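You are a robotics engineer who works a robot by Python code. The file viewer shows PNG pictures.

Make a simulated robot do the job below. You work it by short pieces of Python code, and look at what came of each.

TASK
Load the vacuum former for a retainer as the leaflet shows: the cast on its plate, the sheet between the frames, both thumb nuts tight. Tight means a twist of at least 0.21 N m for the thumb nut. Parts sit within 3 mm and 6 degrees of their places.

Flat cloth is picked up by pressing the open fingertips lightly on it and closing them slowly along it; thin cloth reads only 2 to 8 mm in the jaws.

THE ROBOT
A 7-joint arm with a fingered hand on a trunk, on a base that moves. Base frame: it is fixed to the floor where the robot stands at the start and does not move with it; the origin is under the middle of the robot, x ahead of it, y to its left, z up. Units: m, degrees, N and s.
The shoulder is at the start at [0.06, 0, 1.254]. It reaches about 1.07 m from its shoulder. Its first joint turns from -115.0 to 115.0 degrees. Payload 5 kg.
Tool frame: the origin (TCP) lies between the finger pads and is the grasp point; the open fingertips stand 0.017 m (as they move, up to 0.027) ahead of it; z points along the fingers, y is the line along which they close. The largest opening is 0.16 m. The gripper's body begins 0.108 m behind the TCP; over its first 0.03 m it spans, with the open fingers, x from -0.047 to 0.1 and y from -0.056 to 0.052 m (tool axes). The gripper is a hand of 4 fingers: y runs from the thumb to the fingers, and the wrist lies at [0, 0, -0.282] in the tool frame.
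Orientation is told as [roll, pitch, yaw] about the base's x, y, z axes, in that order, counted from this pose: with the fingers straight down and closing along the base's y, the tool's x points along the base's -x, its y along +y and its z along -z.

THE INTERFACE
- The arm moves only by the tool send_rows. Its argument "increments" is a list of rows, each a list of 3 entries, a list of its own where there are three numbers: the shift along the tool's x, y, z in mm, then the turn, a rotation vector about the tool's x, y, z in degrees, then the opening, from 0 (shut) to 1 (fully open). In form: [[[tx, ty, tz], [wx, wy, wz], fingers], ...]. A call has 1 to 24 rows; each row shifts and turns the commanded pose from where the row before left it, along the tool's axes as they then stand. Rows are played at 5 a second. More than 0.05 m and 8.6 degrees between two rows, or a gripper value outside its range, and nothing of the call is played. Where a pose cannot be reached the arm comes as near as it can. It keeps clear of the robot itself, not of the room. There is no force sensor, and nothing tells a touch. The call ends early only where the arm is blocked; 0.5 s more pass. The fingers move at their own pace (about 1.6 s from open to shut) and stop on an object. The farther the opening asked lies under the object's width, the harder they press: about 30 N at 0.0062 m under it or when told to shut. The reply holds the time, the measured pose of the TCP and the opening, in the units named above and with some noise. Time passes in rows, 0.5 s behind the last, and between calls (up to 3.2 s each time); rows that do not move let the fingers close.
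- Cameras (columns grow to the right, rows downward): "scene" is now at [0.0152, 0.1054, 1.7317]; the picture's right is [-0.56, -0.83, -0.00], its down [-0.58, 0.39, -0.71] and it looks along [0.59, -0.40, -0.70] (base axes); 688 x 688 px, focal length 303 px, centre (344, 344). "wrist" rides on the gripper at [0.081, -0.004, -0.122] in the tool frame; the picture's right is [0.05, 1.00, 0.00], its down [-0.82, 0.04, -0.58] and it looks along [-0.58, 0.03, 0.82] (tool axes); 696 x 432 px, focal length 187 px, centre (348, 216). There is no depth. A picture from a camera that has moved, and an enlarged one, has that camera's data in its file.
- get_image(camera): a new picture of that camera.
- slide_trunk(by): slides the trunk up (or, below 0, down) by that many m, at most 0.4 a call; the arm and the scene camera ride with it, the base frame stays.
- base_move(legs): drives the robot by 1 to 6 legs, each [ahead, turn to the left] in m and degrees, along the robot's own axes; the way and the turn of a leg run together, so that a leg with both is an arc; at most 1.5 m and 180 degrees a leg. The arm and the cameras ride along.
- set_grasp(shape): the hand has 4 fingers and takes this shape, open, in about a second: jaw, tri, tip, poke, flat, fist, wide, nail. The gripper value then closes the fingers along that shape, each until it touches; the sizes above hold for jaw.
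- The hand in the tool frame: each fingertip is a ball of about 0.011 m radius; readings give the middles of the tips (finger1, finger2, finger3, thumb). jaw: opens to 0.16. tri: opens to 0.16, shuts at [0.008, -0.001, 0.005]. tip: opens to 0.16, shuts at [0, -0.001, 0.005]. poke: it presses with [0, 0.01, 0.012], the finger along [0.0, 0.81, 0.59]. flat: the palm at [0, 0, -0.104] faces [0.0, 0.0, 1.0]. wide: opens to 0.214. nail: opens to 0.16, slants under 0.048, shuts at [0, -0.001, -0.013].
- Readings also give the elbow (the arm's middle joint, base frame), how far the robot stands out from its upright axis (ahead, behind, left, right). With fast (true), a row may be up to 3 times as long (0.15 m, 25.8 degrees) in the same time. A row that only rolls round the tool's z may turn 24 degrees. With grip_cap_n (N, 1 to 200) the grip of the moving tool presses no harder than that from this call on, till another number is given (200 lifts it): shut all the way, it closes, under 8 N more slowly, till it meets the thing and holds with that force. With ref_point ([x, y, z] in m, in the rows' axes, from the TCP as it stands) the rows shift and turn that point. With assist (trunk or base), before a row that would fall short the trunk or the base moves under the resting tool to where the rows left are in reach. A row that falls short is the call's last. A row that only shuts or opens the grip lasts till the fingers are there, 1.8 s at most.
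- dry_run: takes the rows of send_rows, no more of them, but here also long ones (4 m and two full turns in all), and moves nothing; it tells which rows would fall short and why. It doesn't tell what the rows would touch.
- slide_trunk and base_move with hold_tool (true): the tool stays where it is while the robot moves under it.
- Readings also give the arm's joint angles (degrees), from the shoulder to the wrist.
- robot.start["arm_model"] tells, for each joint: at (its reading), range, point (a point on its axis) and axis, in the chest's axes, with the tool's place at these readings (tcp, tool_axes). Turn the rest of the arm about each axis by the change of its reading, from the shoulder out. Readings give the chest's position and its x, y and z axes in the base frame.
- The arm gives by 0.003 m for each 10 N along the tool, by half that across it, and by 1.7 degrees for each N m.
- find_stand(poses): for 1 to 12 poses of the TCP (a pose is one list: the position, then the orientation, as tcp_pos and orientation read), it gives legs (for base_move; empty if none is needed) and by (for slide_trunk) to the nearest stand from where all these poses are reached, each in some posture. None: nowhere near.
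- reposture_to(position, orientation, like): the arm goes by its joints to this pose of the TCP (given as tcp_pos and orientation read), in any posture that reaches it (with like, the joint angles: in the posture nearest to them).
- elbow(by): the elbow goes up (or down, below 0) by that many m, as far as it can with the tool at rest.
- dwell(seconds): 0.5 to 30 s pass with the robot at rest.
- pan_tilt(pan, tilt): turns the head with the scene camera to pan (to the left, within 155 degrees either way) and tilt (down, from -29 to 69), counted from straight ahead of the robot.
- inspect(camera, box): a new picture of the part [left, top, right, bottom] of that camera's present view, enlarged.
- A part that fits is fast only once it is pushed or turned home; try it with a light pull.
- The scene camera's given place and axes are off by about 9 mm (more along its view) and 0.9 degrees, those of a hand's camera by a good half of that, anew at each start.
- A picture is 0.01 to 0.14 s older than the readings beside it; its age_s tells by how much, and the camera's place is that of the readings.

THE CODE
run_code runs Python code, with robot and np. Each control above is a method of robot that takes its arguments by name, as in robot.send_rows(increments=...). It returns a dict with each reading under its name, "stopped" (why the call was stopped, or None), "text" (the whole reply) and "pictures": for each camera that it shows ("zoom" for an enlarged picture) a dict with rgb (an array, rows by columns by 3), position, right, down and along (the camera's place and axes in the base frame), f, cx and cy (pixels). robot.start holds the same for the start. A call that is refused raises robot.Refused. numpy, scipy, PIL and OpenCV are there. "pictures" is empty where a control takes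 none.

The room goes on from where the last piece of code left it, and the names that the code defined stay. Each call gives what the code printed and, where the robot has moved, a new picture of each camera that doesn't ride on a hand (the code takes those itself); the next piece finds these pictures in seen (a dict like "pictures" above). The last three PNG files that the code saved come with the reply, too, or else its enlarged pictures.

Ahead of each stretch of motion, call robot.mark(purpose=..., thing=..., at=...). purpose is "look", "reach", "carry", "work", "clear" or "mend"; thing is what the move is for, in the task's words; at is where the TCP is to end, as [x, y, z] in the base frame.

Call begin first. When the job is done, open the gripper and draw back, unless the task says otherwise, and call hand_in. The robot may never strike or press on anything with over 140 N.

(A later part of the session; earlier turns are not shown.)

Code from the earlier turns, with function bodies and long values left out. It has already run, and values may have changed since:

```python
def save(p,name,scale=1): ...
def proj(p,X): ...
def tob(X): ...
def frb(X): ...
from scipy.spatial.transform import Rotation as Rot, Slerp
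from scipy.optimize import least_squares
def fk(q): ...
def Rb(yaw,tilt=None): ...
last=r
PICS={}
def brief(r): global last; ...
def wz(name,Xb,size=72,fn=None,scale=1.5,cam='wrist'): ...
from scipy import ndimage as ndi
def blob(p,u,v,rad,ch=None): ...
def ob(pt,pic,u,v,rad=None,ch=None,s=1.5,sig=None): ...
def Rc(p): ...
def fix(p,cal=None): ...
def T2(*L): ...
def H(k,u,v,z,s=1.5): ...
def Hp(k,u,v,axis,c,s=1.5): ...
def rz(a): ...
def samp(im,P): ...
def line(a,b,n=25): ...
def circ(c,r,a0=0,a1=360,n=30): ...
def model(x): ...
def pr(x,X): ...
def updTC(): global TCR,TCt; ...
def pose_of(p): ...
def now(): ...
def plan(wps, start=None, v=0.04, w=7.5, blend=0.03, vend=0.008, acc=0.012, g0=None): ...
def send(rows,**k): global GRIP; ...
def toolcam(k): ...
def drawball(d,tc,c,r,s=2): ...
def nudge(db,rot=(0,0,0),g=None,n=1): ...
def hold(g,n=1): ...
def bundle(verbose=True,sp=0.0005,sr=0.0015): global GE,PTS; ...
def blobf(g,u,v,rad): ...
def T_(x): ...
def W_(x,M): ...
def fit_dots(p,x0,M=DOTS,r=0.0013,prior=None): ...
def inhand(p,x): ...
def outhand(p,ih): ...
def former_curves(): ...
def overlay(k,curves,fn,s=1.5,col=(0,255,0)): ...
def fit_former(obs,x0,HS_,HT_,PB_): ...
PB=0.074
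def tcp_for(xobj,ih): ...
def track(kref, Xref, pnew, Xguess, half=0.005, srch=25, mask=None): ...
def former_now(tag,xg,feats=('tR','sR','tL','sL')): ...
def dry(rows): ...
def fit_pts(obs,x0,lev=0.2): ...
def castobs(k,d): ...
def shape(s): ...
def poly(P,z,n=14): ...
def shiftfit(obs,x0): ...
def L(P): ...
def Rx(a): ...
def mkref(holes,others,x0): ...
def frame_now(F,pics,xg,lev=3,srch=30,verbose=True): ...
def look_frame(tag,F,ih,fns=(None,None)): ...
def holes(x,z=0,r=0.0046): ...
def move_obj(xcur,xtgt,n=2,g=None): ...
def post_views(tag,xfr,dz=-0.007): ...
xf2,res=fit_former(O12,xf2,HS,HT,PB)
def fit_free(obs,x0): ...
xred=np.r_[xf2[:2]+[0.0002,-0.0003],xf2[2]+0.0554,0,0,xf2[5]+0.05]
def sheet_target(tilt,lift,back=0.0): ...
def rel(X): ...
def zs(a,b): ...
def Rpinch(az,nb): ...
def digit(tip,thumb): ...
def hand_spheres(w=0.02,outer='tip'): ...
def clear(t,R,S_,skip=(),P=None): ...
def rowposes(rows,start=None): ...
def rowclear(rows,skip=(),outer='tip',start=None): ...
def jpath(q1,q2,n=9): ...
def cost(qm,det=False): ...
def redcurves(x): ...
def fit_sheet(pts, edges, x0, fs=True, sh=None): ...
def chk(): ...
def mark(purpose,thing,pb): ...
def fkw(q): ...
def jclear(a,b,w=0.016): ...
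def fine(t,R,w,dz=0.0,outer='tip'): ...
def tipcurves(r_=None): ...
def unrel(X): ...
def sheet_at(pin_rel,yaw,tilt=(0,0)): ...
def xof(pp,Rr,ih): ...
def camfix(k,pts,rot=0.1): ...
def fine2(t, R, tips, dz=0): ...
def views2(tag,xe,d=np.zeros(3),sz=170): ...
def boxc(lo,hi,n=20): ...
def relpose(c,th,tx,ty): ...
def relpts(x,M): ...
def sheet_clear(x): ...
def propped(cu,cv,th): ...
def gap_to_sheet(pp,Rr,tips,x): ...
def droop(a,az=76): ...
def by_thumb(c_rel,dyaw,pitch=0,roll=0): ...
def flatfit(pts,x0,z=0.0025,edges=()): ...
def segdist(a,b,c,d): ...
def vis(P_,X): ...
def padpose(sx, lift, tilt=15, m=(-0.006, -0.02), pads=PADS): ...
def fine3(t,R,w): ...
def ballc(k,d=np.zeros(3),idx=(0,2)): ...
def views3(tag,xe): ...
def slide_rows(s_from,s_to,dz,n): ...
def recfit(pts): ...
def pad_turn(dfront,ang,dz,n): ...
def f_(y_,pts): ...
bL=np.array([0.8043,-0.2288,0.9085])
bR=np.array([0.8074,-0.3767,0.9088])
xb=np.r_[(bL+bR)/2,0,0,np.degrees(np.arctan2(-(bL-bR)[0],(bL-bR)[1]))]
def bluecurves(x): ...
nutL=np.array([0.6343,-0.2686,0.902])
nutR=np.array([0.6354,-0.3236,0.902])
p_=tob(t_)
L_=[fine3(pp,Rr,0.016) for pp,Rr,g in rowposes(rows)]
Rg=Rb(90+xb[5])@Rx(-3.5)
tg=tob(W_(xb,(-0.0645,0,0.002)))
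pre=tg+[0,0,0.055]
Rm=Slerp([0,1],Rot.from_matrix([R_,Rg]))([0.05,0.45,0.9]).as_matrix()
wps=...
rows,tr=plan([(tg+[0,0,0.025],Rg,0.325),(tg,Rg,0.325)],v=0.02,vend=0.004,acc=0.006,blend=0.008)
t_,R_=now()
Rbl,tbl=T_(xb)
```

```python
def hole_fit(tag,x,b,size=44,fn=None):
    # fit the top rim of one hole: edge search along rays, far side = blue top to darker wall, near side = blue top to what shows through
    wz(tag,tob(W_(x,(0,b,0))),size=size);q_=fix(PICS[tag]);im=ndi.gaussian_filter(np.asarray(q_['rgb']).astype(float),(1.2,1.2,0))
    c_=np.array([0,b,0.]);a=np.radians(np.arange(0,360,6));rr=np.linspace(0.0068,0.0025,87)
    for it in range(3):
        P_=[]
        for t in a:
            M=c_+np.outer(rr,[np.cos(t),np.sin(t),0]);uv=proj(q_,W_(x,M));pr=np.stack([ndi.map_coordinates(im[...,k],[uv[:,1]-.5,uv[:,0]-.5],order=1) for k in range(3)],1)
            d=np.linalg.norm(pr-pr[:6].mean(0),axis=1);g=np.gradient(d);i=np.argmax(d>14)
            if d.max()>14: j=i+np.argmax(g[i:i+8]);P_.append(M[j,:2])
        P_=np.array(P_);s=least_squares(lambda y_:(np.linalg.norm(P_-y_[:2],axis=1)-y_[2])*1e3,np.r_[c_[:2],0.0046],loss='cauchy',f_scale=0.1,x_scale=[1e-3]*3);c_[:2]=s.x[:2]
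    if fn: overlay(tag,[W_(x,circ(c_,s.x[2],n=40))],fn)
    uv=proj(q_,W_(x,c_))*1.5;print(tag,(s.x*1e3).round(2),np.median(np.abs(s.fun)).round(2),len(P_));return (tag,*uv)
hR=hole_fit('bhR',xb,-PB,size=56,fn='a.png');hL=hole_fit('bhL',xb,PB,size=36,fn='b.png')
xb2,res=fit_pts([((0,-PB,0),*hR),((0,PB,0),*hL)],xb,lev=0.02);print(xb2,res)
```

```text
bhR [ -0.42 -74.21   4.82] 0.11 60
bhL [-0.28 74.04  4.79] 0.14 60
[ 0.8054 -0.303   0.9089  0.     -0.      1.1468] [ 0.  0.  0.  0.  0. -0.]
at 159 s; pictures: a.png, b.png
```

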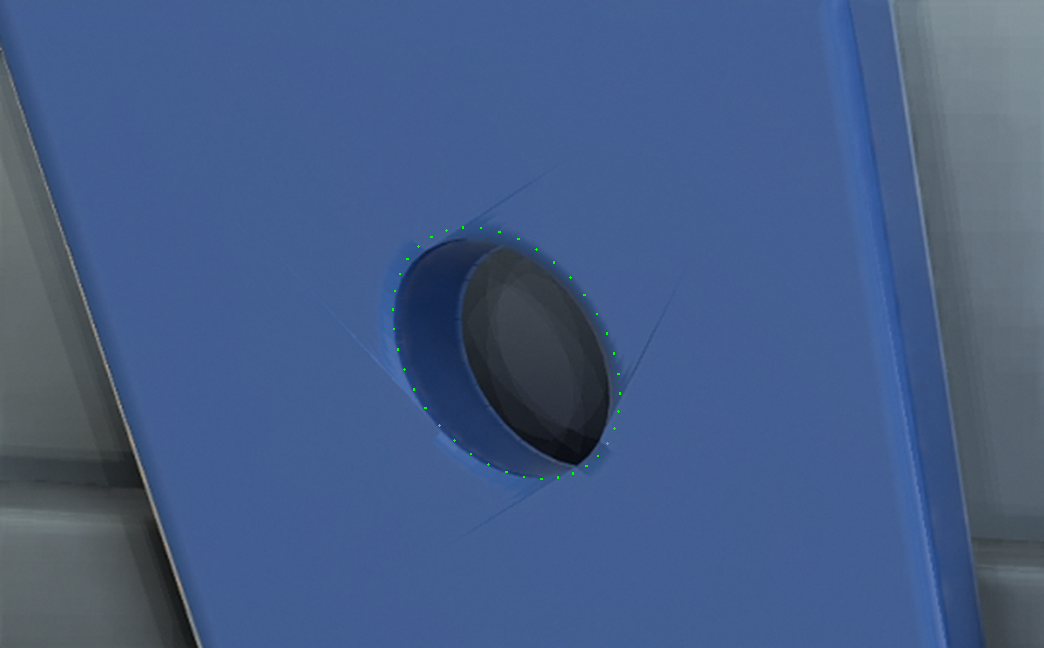

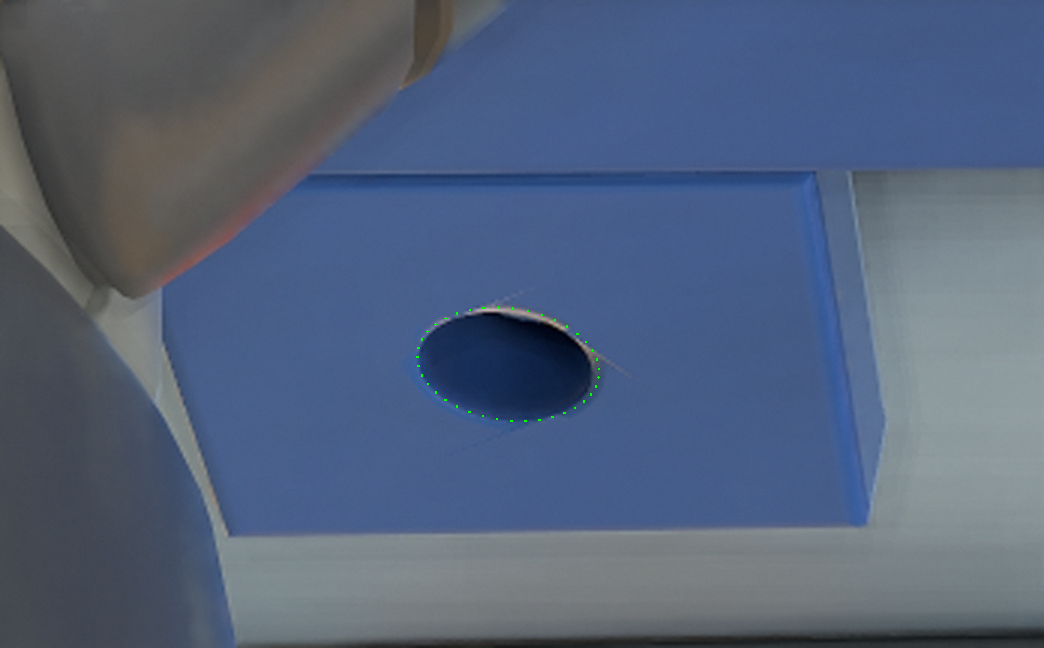

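```python
xb3,FB=mkref([hR,hL],[('bB',126,189,0),('bB',671,215,0),('bB',269,21,0),('bB',470,38,0),('bC',639,466,0),('bC',402,583,0)],xb2)
pw=robot.get_image(camera='wrist')['pictures']['wrist'];pw['cam']='w';ihB=inhand(pw,xb3)
r=send(nudge([-0.8,-0.5,0],g=0.285)+hold(0.225,3),grip_cap_n=24)
t_,R_=now();p_=tob(t_)
assert 0.036<last['grip_width']<0.047
mark('carry','blue frame',unrel((-0.0645,0,0.02)))
rows,tr=plan([(p_+[0,0,0.04],R_,None)],v=0.015,vend=0.012,acc=0.005)
r=send(rows)
xbn,ihB2=look_frame('bD',FB,ihB);overlay('bDa',bluecurves(xbn),'a.png');overlay('bDb',bluecurves(xbn),'b.png')
```

```text
ref [ 0.8054 -0.303   0.9089  0.     -0.      1.1468] [ 0.  0.  0.  0.  0. -0.]
[[0.0, -0.074, 0.0], [0.0, 0.074, 0.0], [0.0584, -0.0586, 0.0], [-0.058, -0.0592, 0.0], [0.0177, -0.0885, 0.0], [-0.0183, -0.0884, 0.0], [-0.0587, 0.0584, -0.0], [-0.0179, 0.0881, -0.0]]
t 160.7 tcp_b [ 0.7403 -0.3033  0.9109] ori [3.4, 0.1, 70.3] w 0.0435 q [7.6, 53.0, -23.7, 78.5, -141.9, -65.3, -24.9] elb [ 0.5  -0.09  1.4 ] chz 1.1934 stop None
 actual [ 0.7416 -0.3053  0.9105] [ 3.58  0.36 91.47] tips [[0.03, 0.1007, 0.0019], [0.0002, 0.0298, 0.0046], [-0.0306, 0.1011, 0.0017], [-0.0002, -0.0319, 0.0026]]
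t 162.0 tcp_b [ 0.7398 -0.3046  0.9502] ori [3.5, 0.0, 70.4] w 0.0431 q [7.4, 49.8, -24.5, 78.0, -141.2, -70.0, -23.2] elb [ 0.49 -0.08  1.42] chz 1.1934 stop None
 actual [ 0.7403 -0.3055  0.9512] [ 3.56 -0.07 91.45] tips [[0.0301, 0.0951, 0.0049], [0.0002, 0.0298, 0.0046], [-0.0297, 0.0963, 0.0036], [0.0004, -0.0325, 0.0028]]
weak [ 0.0177 -0.0885  0.    ] 0.5799141526222229
weak [-0.0183 -0.0884  0.    ] 0.43408456444740295
frame [ 0.8062 -0.3047  0.9503 -0.7122  6.2557  0.8204] 6 [-6.7 -0.8 -1.7  1.8  4.1 -3.5  1.6  6.6  6.1 -9.6 -2.9  5.8 -0.2  2.1]
in hand [ 0.0008 -0.0659 -0.003 ] turned [-5.9286  0.8083  0.3687]
at 162 s; pictures: scene, a.png, b.png
```

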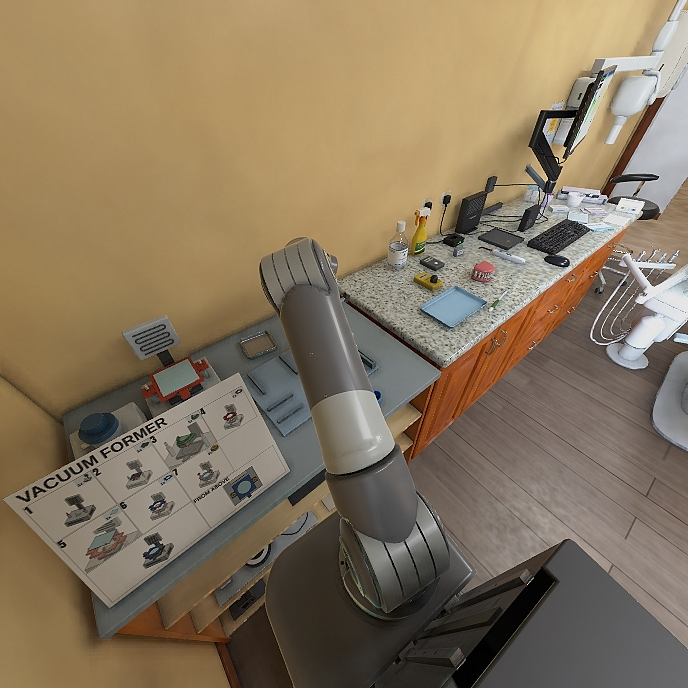

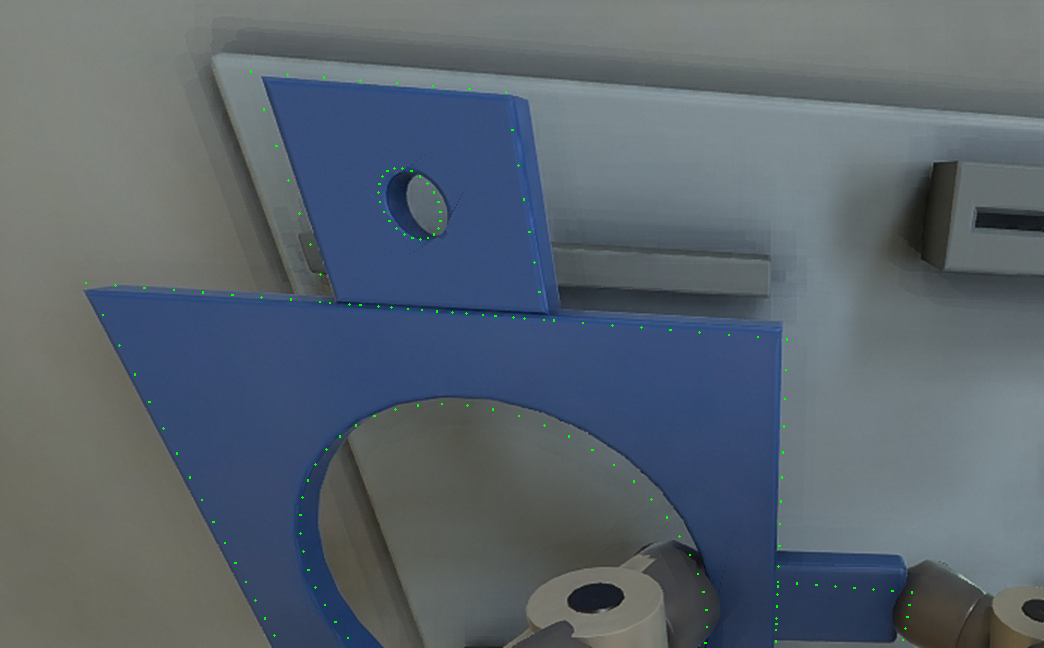

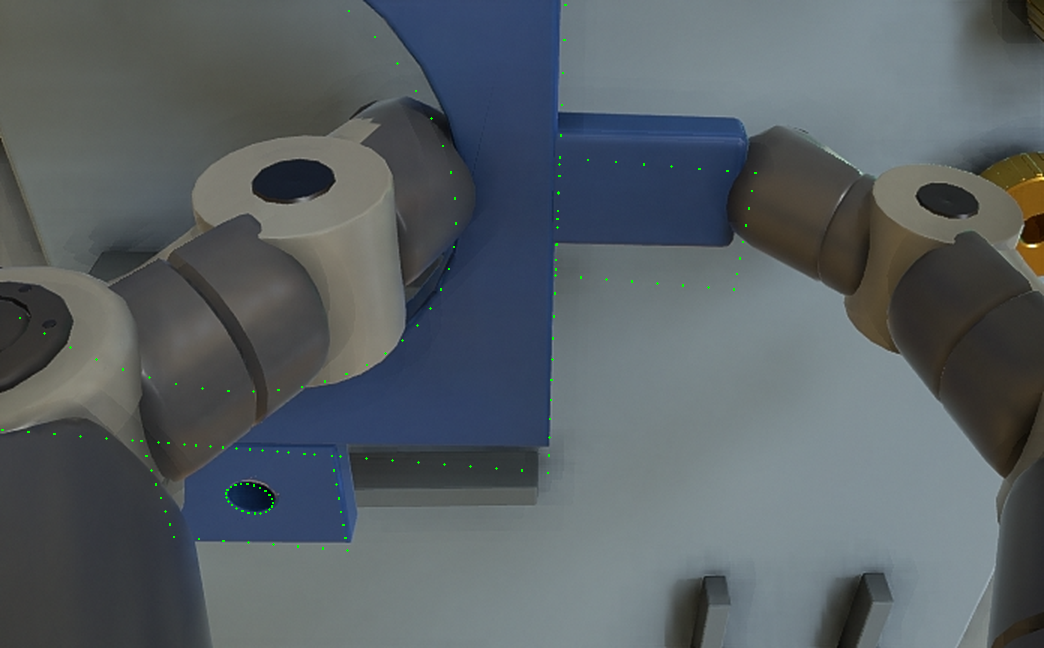

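```python
Ms=[f_['M'] for f_ in FB]
obsB=[(Ms[2],'bDa',86,291),(Ms[3],'bDa',781,328),(Ms[4],'bDa',264,78),(Ms[5],'bDa',514,96),(Ms[6],'bDb',549,445),(Ms[7],'bDb',351,541)]
xg=outhand(PICS['bDa'],ihB)
xbn,res=fit_pts(obsB,xg,lev=30);print(xbn,res)
hR=hole_fit('bhR2',xbn,-PB,size=56);hL=hole_fit('bhL2',xbn,PB,size=36)
xbn,res=fit_pts(obsB+[((0,-PB,0),*hR),((0,PB,0),*hL)],xbn,lev=30);print(xbn,res)
ihB2=inhand(PICS['bDa'],xbn);print(ihB2[0],Rot.from_matrix(ihB2[1]@ihB[1].T).as_rotvec(degrees=True))
overlay('bDa',bluecurves(xbn),'a.png');overlay('bDb',bluecurves(xbn),'b.png')
Rbl,tbl=T_(xbn);t_,R_=now()
for i in range(4): print(((tob(t_+R_@np.array(last['fingertips'][i]))-tbl)@Rbl).round(4))
```

```text
[ 0.8064 -0.3045  0.9474  0.4911  1.9145  1.243 ] [ 0.2 -0.1 -1.2 -0.8 -1.1 -0.5  1.6  1.   0.3  0.9  0.2 -0.6  0.   0.1]
bhR2 [ -0.08 -73.92   4.82] 0.15 60
bhL2 [ 0.07 74.49  4.87] 0.16 60
[ 0.8063 -0.3044  0.9475  0.6401  1.6948  1.2558] [-0.1  0.4 -1.1 -0.8 -0.7 -0.   2.1  1.4  0.5  1.1  0.3  0.3 -0.3 -0.4
 -0.1 -0.4  0.   0.1]
[ 0.0005 -0.0661 -0.0004] [-1.6581 -0.3545 -0.1239]
[-0.1612 -0.0301  0.0003]
[-0.096   0.     -0.0019]
[-0.1626  0.0297  0.001 ]
[-0.0337  0.     -0.0021]
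at 162 s; pictures: a.png, b.png
```

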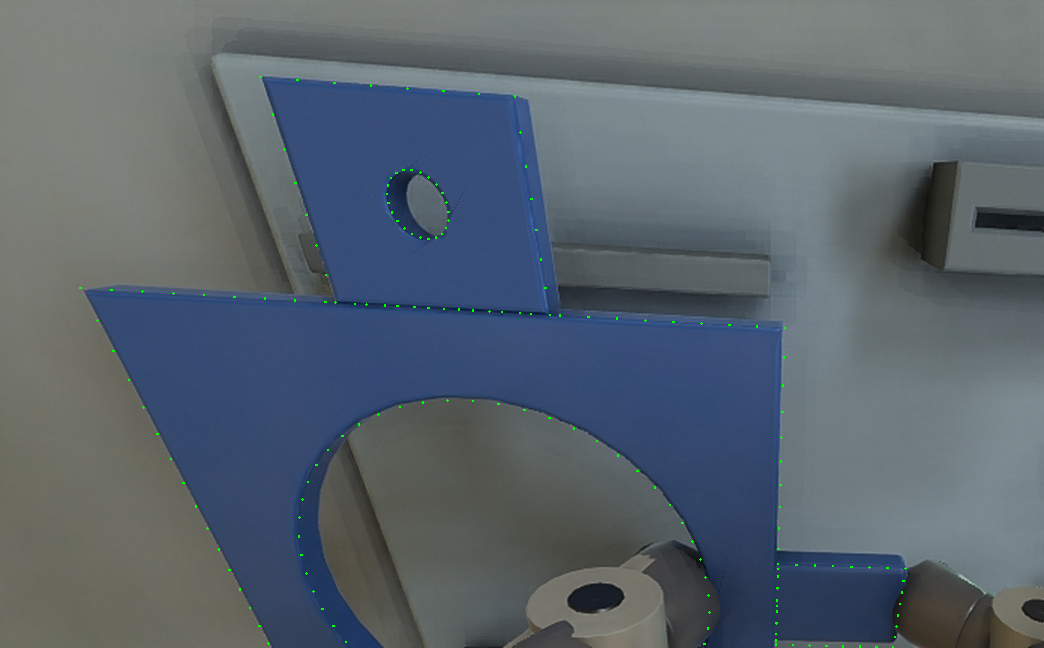

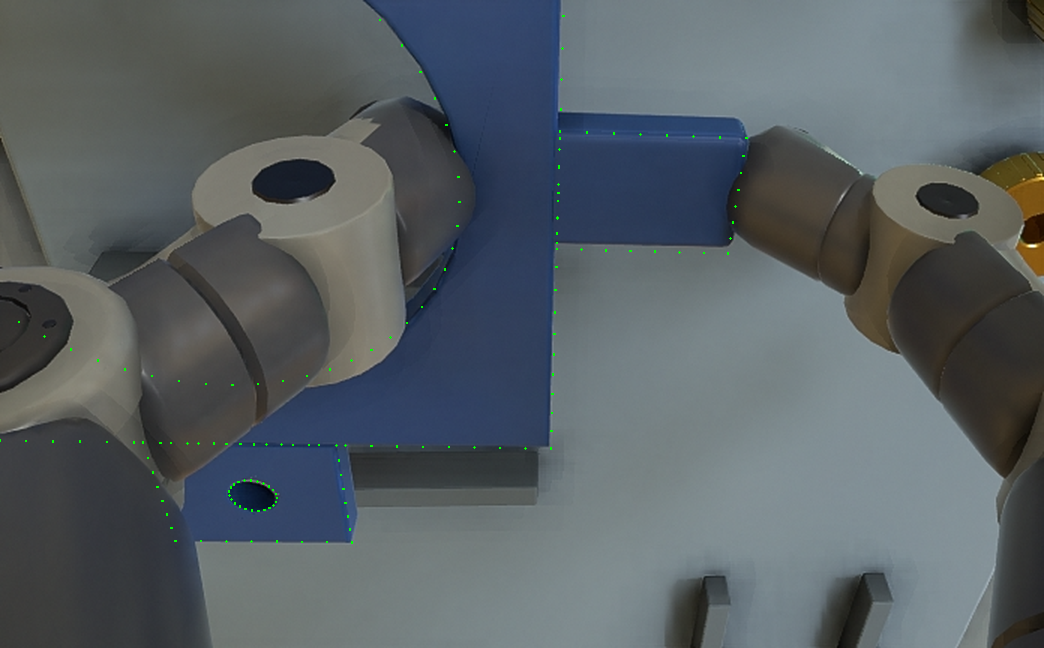

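```python
def bluepose(z,du=0,dv=0,pitch=1.0,dyaw=0): return np.r_[xf2[0]+du,xf2[1]+dv,z,Rot.from_matrix(rz(xf2[5]+dyaw)@Rot.from_euler('y',pitch,degrees=True).as_matrix()).as_rotvec(degrees=True)]
print(xf2)
xH=bluepose(1.035);tH,RH=tcp_for(xH,ihB2)
t_,R_=now();p_=tob(t_)
Rm=Slerp([0,1],Rot.from_matrix([R_,RH]))([0.3,0.8]).as_matrix()
wps=[(np.array([0.755,-0.26,1.02]),Rm[0],None),(np.array([0.80,-0.08,1.06]),Rm[1],None),(tH+[-0.004,-0.03,0.017],RH,None),(tH,RH,None)]
rows,tr=plan(wps,v=0.035,w=8,vend=0.005,acc=0.007,blend=0.025)
outl=np.concatenate([poly(np.array([[-.059,-.059],[-.059,.059],[.059,.059],[.059,-.059]]),-0.007),poly(np.array([[-.018,-.0885],[-.018,.0885],[.018,.0885],[.018,-.0885]]),-0.007,30)])
for pp,Rr,g in rowposes(rows):
    X=relpts(xof(pp,Rr,ihB2),outl);over=(X[:,1]>-0.10);print(tob(pp).round(3),round(X[over,2].min()-0.0215,4) if over.any() else None,round(X[:,0].max(),3),end=' | ')
print();print(rowclear(rows));dry(rows)
```

```text
[ 0.8824  0.1414  0.9409 -0.0669 -0.0931 -1.1762]
[ 0.742 -0.302  0.957] None -0.005 | [ 0.744 -0.294  0.968] None -0.003 | [ 0.748 -0.283  0.986] None 0.0 | [ 0.753 -0.267  1.007] None 0.005 | [ 0.76  -0.24   1.024] None 0.011 | [ 0.768 -0.207  1.032] None 0.019 | [ 0.776 -0.174  1.039] None 0.026 | [ 0.785 -0.141  1.046] None 0.033 | [ 0.793 -0.108  1.054] None 0.041 | [ 0.8   -0.074  1.059] None 0.047 | [ 0.803 -0.04   1.059] 0.031 0.049 | [ 0.805 -0.005  1.058] 0.0292 0.05 | [0.807 0.027 1.057] 0.0284 0.052 | [0.809 0.055 1.056] 0.0277 0.053 | [0.81  0.078 1.056] 0.0271 0.054 | [0.811 0.098 1.055] 0.0258 0.055 | [0.813 0.114 1.051] 0.0225 0.056 | [0.814 0.126 1.047] 0.0188 0.057 | [0.815 0.134 1.043] 0.0146 0.058 | [0.816 0.139 1.04 ] 0.0117 0.058 | [0.816 0.143 1.038] 0.0092 0.059 | 
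{'heater': np.float64(0.064), 'column': np.float64(0.08), 'deck': np.float64(0.076), 'frames': np.float64(0.017), 'sheet': np.float64(0.017), 'wall': np.float64(0.174), 'bench': np.float64(0.024), 'bluedev': np.float64(0.104), 'leaflet': np.float64(0.017)}
21 every row is in reach
fingertips at the last pose, as now bent (base frame): [[0.714, -0.153, 1.037], [0.786, -0.15, 1.033], [0.735, -0.097, 1.037], [0.843, -0.174, 1.032]]
at 162 s; pictures: scene
```

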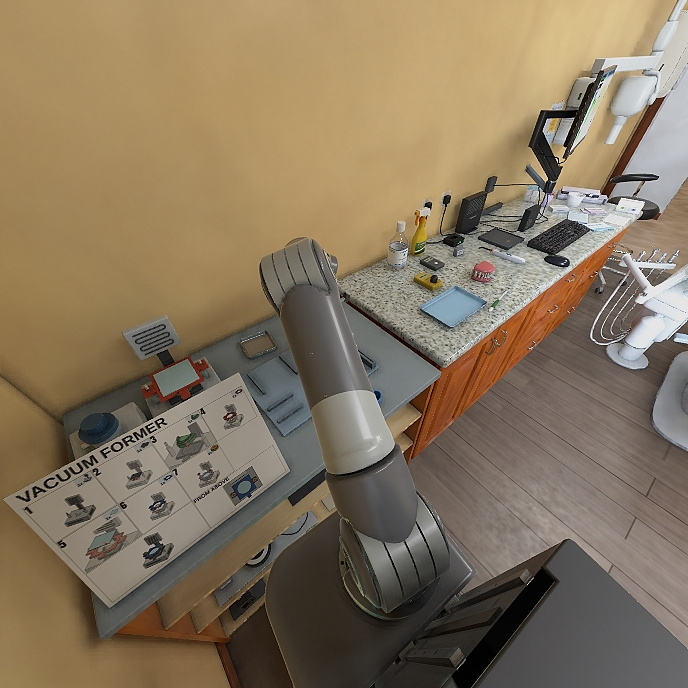

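```python
wz('pR',unrel((0,-0.065,0.008)),size=26,cam='scene');overlay('pR',[W_(xf2,c) for c in former_curves()[4::5]]+redcurves(xred),'b.png')
wz('pL',unrel((0,0.065,0.008)),size=26,cam='scene');overlay('pL',[W_(xf2,c) for c in former_curves()[4::5]]+redcurves(xred),'c.png')
mark('carry','blue frame',tH+[0,0,-0.018])
r=send(rows)
pw=robot.get_image(camera='wrist')['pictures']['wrist'];pw['cam']='w';xbn=outhand(pw,ihB2);print(xbn-xH)
wz('bE',tob(W_(xbn,(-0.03,-0.025,-0.01))),size=250);overlay('bE',bluecurves(xbn)+redcurves(xred),'a.png')
```

```text
t 166.5 tcp_b [0.8152 0.1437 1.0364] ori [2.7, 0.6, 68.1] w 0.0431 q [-30.4, 43.9, -20.5, 73.2, -141.9, -80.9, 26.6] elb [0.46 0.12 1.45] chz 1.1931 stop None
 actual [0.8168 0.1437 1.0377] [ 2.72  0.61 89.26] tips [[0.0301, 0.0951, 0.0049], [0.0002, 0.0298, 0.0046], [-0.0297, 0.0963, 0.0036], [-0.0006, -0.032, 0.0023]]
[ 0.0005  0.0009 -0.     -0.024  -0.1558  0.2412]
at 167 s; pictures: scene, b.png, c.png, a.png
```

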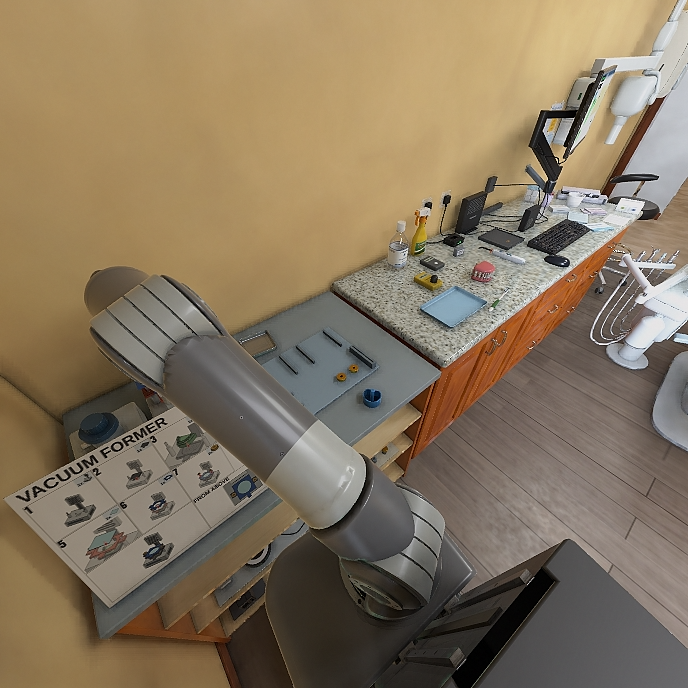

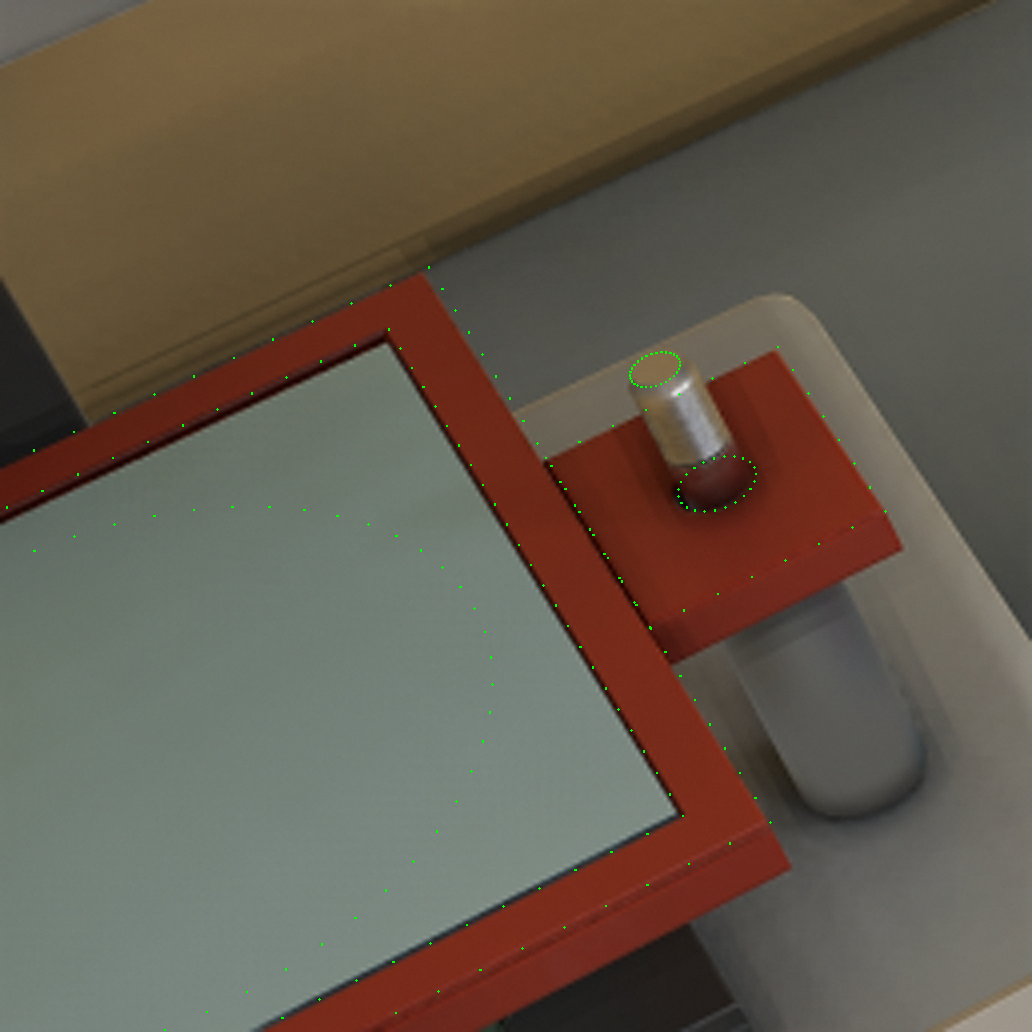

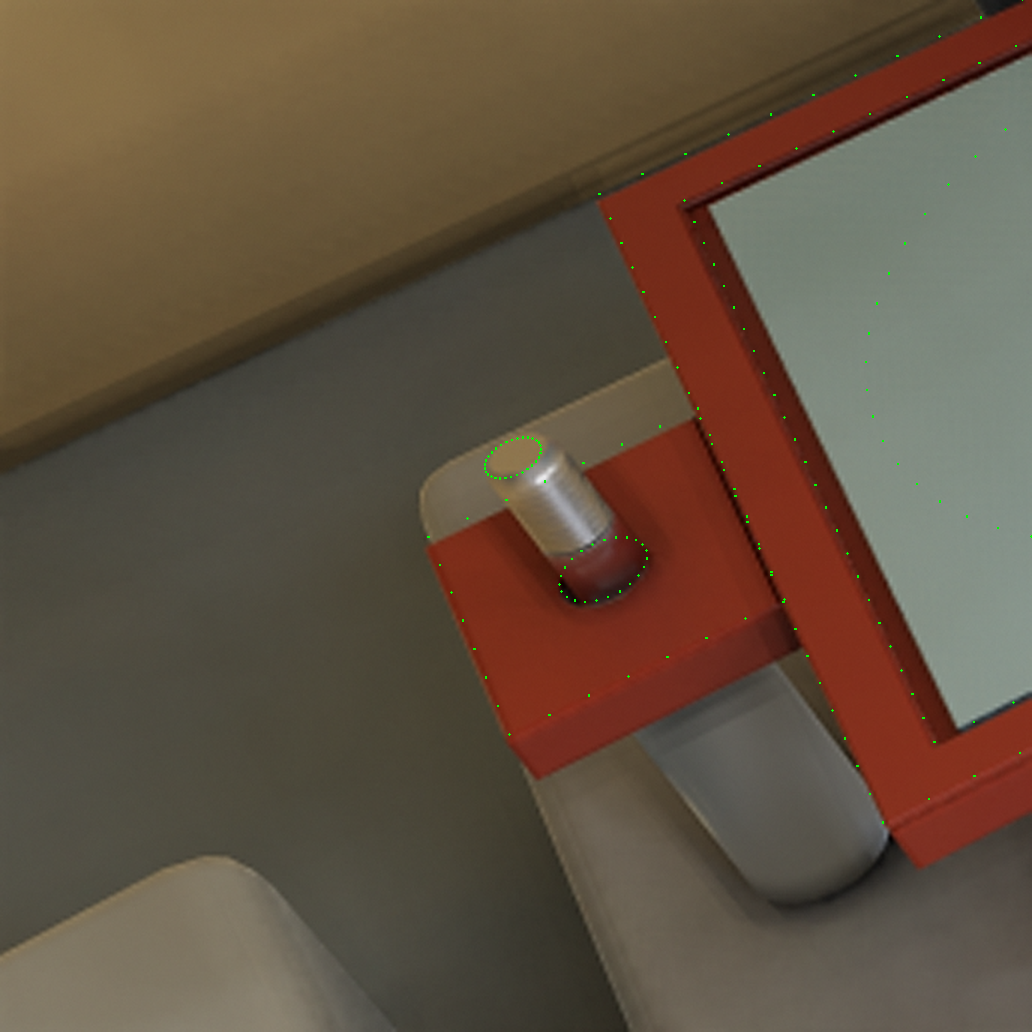

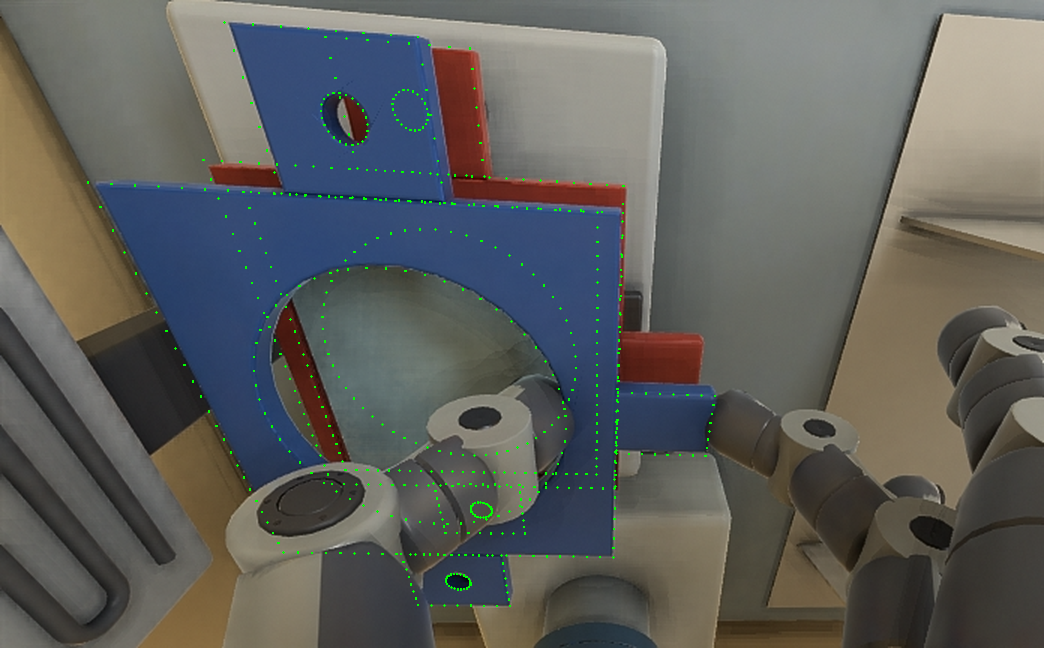

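```python
wz('bF',tob(W_(xbn,(0.005,-0.07,-0.01))),size=170,fn='a.png')
wz('bG',tob(W_(xbn,(-0.055,-0.055,-0.012))),size=110,fn='b.png')
wz('bH',tob(W_(xbn,(-0.035,0.055,-0.005))),size=90,fn='c.png')
```

```text
at 167 s; pictures: a.png, b.png, c.png
```

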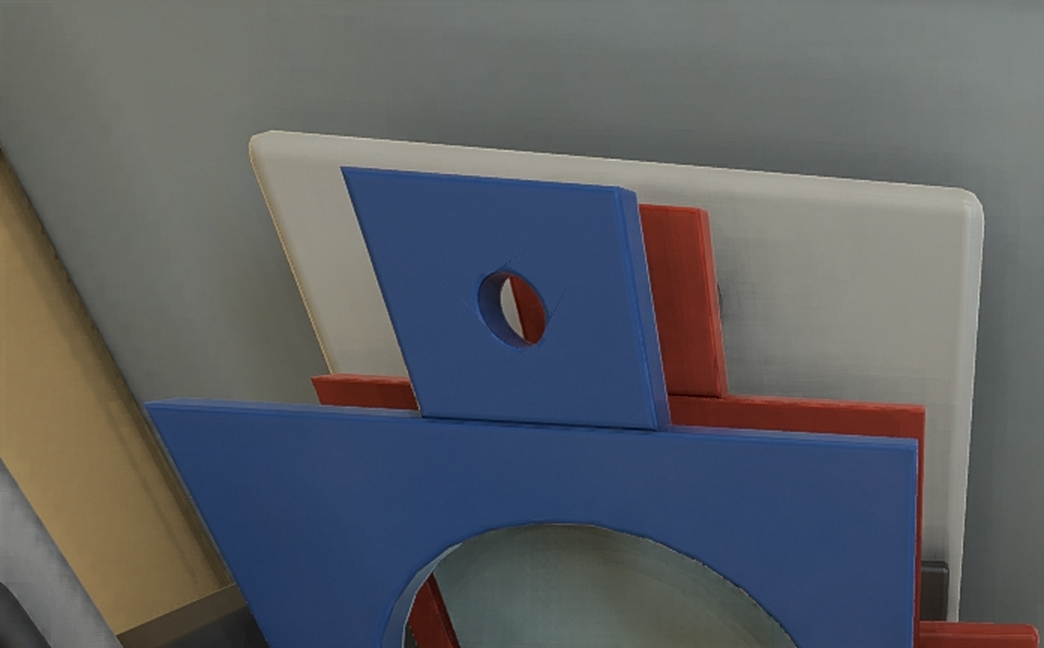

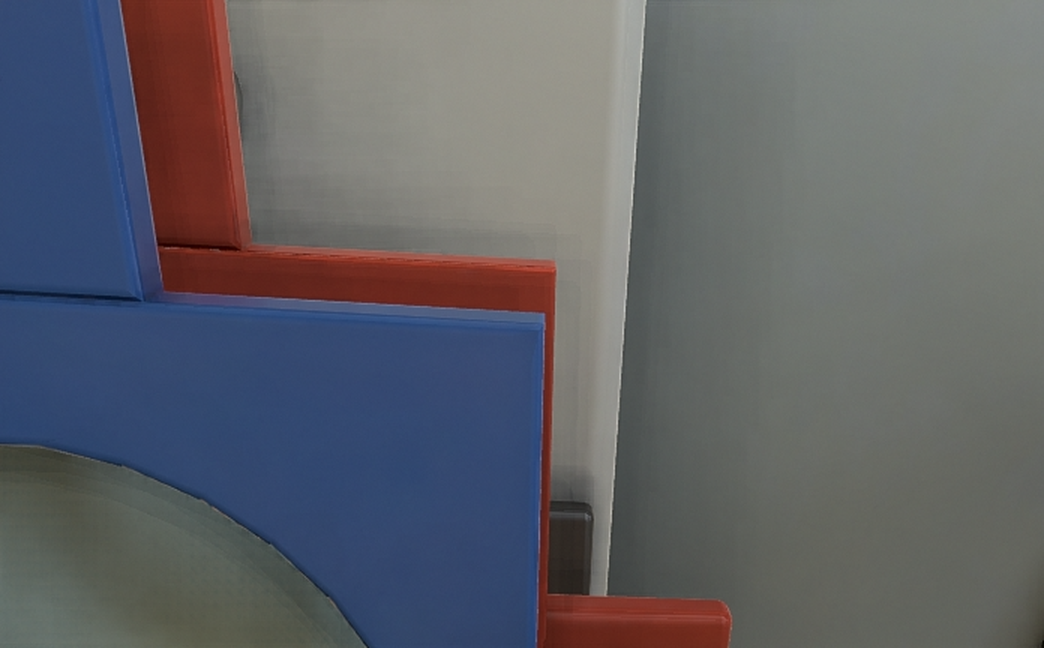

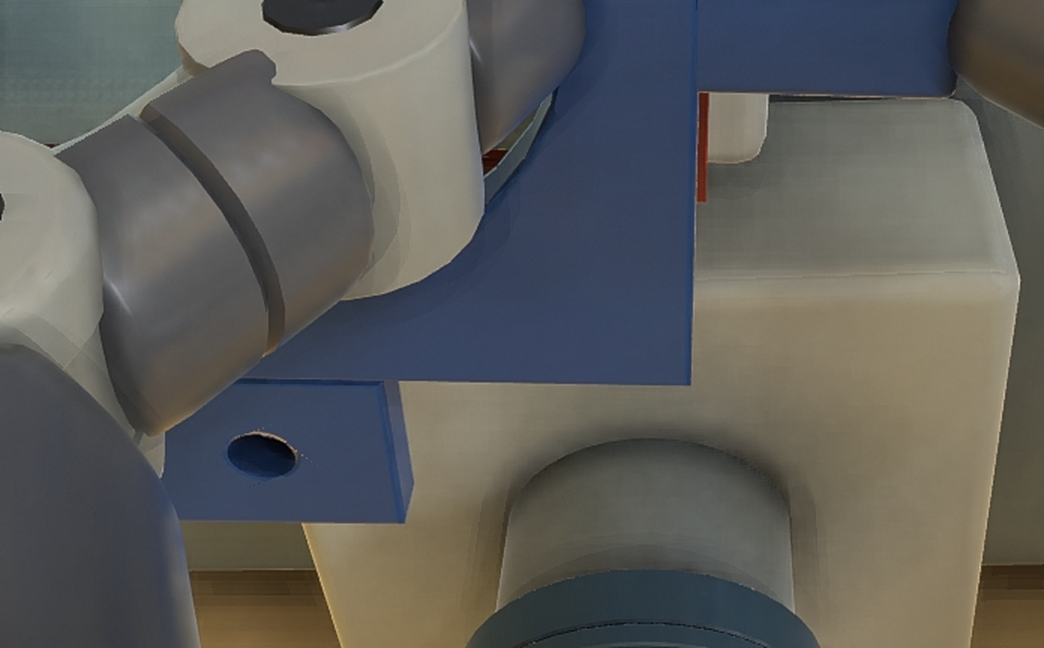

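```python
def both_fit(obsB,obsR,xg,tag):
    x,res=fit_pts(obsB,xg,lev=30)
    hR=hole_fit(tag+'hR',x,-PB,size=56);hL=hole_fit(tag+'hL',x,PB,size=36)
    x,res=fit_pts(obsB+[((0,-PB,0),*hR),((0,PB,0),*hL)],x,lev=30);print('blue',x,res)
    xr,res=fit_pts(obsR,xred,lev=0.1);print('red',xr,res)
    Ro,to=T_(xr)
    for nm,b,off in(('R',-PB,(0.0002,-0.0005)),('L',PB,(0.0005,-0.0005))):
        print(nm,'hole bottom - post top (mm)',(((tob(W_(x,(0,b,-0.007)))-to)@Ro-[off[0],b+off[1],0.0215])*1e3).round(2))
    return x,xr
up=np.array([0,0,0.0013])
obsB=[(Ms[2],'bF',147,404),(Ms[4],'bF',342,168),(Ms[5],'bF',619,187),(Ms[3],'bG',545,321),(Ms[6],'bH',690,385),(Ms[7],'bH',403,522)]
obsR=[(Ms[2]+up,'bF',312,377),(Ms[5],'bF',701,210),(Ms[3]+up,'bG',555,267),(Ms[6]+up,'bH',705,201)]
xbn,xrn=both_fit(obsB,obsR,xbn,'bF')
ihB3=inhand(PICS['bF'],xbn);print(ihB3[0],Rot.from_matrix(ihB3[1]@ihB2[1].T).as_rotvec(degrees=True))
```

```text
bFhR [  0.08 -73.9    4.78] 0.12 60
bFhL [ 0.13 74.51  4.9 ] 0.17 60
blue [ 0.8828  0.1422  1.0346  0.1506  1.3351 -0.9612] [-1.2 -0.1 -0.5 -0.9  2.6  1.3 -3.3  0.6  1.   1.5  1.2  0.5  0.4 -0.5
  0.1 -0.7  0.   0. ]
red [ 0.8811  0.1417  0.9975 -0.0394 -0.013  -0.9367] [ 0.1  0.1  1.4 -0.3 -1.3 -0.3  0.3  0.6 -0.4 -0.1]
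R hole bottom - post top (mm) [1.35 1.03 8.38]
L hole bottom - post top (mm) [1.12 1.03 8.84]
[ 0.0006 -0.0661 -0.0001] [-0.492  -0.1626  0.0146]
at 167 s; pictures: 878_zoom.png, 880_zoom.png
```

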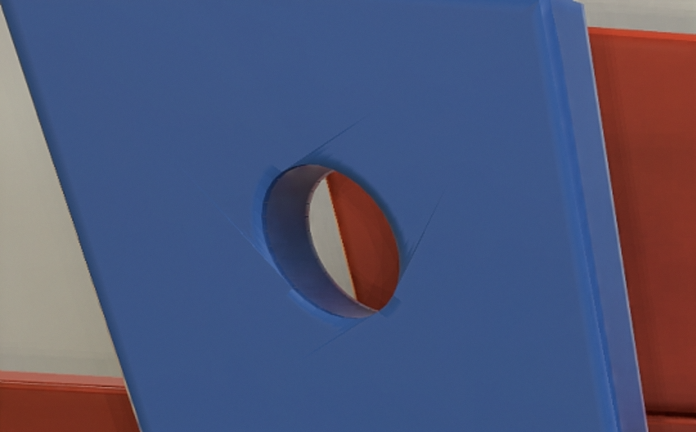

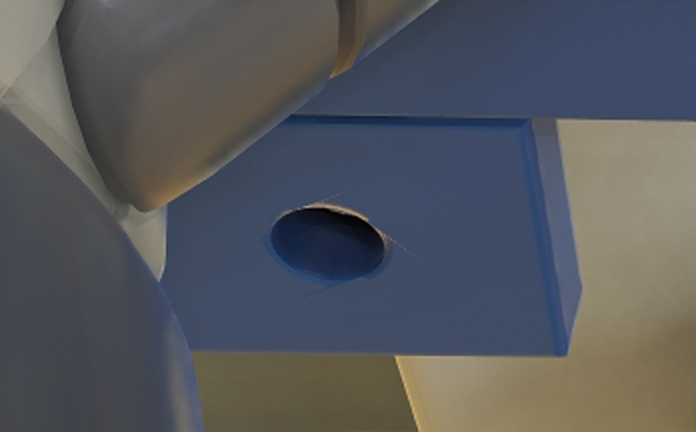

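```python
r=send(nudge([-1.2,-1.0,-7],n=3))
def shots(tag,ih):
    pw=robot.get_image(camera='wrist')['pictures']['wrist'];pw['cam']='w';x=outhand(pw,ih)
    wz(tag+'F',tob(W_(x,(0.005,-0.07,-0.01))),size=170,fn='a.png');wz(tag+'G',tob(W_(x,(-0.055,-0.055,-0.012))),size=110,fn='b.png');wz(tag+'H',tob(W_(x,(-0.035,0.055,-0.005))),size=90,fn='c.png');return x
xg=shots('b2',ihB3);print(xg)
```

```text
t 167.4 tcp_b [0.8159 0.1419 1.0296] ori [2.7, 0.6, 68.1] w 0.0431 q [-30.4, 44.1, -20.6, 74.0, -142.1, -79.6, 25.8] elb [0.46 0.12 1.44] chz 1.1931 stop None
 actual [0.817  0.1428 1.0292] [ 2.69  0.55 89.19] tips [[0.0301, 0.0951, 0.0049], [0.0002, 0.0298, 0.0046], [-0.0297, 0.0963, 0.0036], [-0.0006, -0.032, 0.0023]]
[ 0.8831  0.1412  1.0261  0.2067  1.3021 -1.0282]
at 167 s; pictures: scene, a.png, b.png, c.png
```

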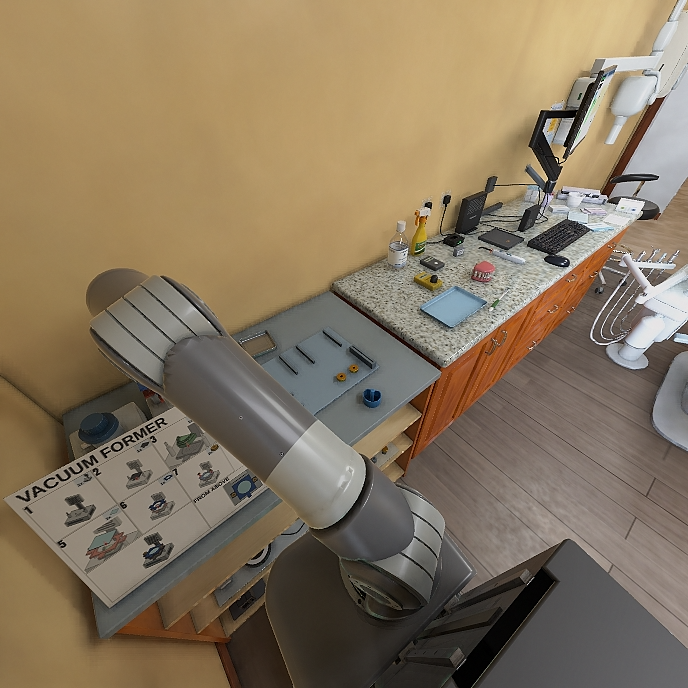

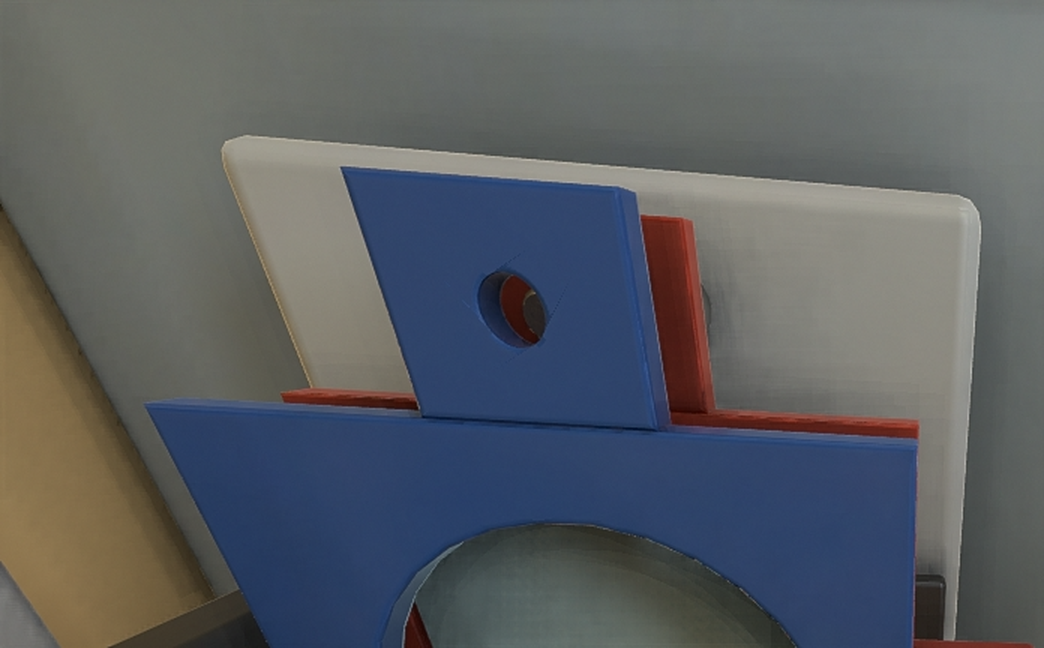

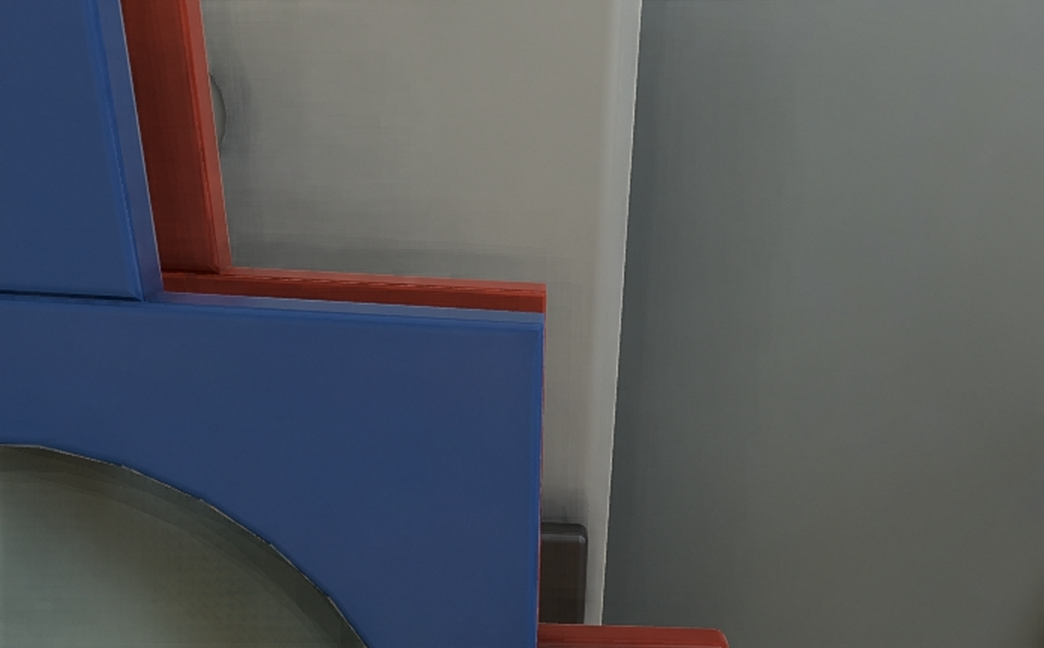

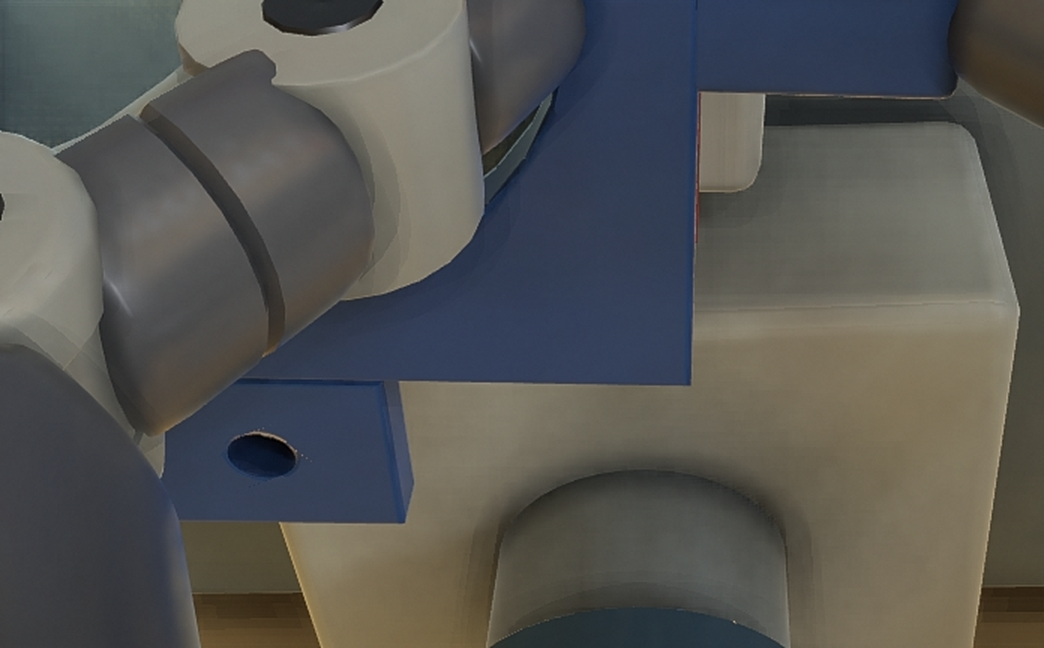

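```python
def rek(obs,tag): return [(M,tag+k[-1],u,v) for M,k,u,v in obs]
obsR=[(Ms[2]+up,'b2F',282,393),(Ms[5],'b2F',686,220),(Ms[3]+up,'b2G',546,293),(Ms[6]+up,'b2H',698,243)]
xbn,xrn=both_fit(rek(obsB,'b2'),obsR,xg,'b2')
overlay('b2hR',[W_(xrn,circ((0.0002,-PB-0.0005,0.0215),r_,n=40)) for r_ in(0.0029,)]+holes(xbn,-0.007),'a.png')
```

```text
b2hR [  0.05 -73.88   4.78] 0.1 60
b2hL [ 0.16 74.66  4.9 ] 0.14 60
blue [ 0.8831  0.1412  1.0261  0.2541  1.2296 -1.0237] [-1.3  0.  -0.4 -0.8  2.7  1.4 -3.3  0.6  1.1  1.6  1.2  0.9  0.3 -0.6
  0.  -0.9  0.   0. ]
red [ 0.8825  0.1427  0.9966 -0.0416 -0.0145 -1.0153] [ 0.2  0.2  0.9 -0.1 -0.8 -0.6 -0.   0.6 -0.4 -0.1]
R hole bottom - post top (mm) [ 0.29 -0.93  0.72]
L hole bottom - post top (mm) [ 0.02 -0.93  1.45]
at 167 s; pictures: a.png
```

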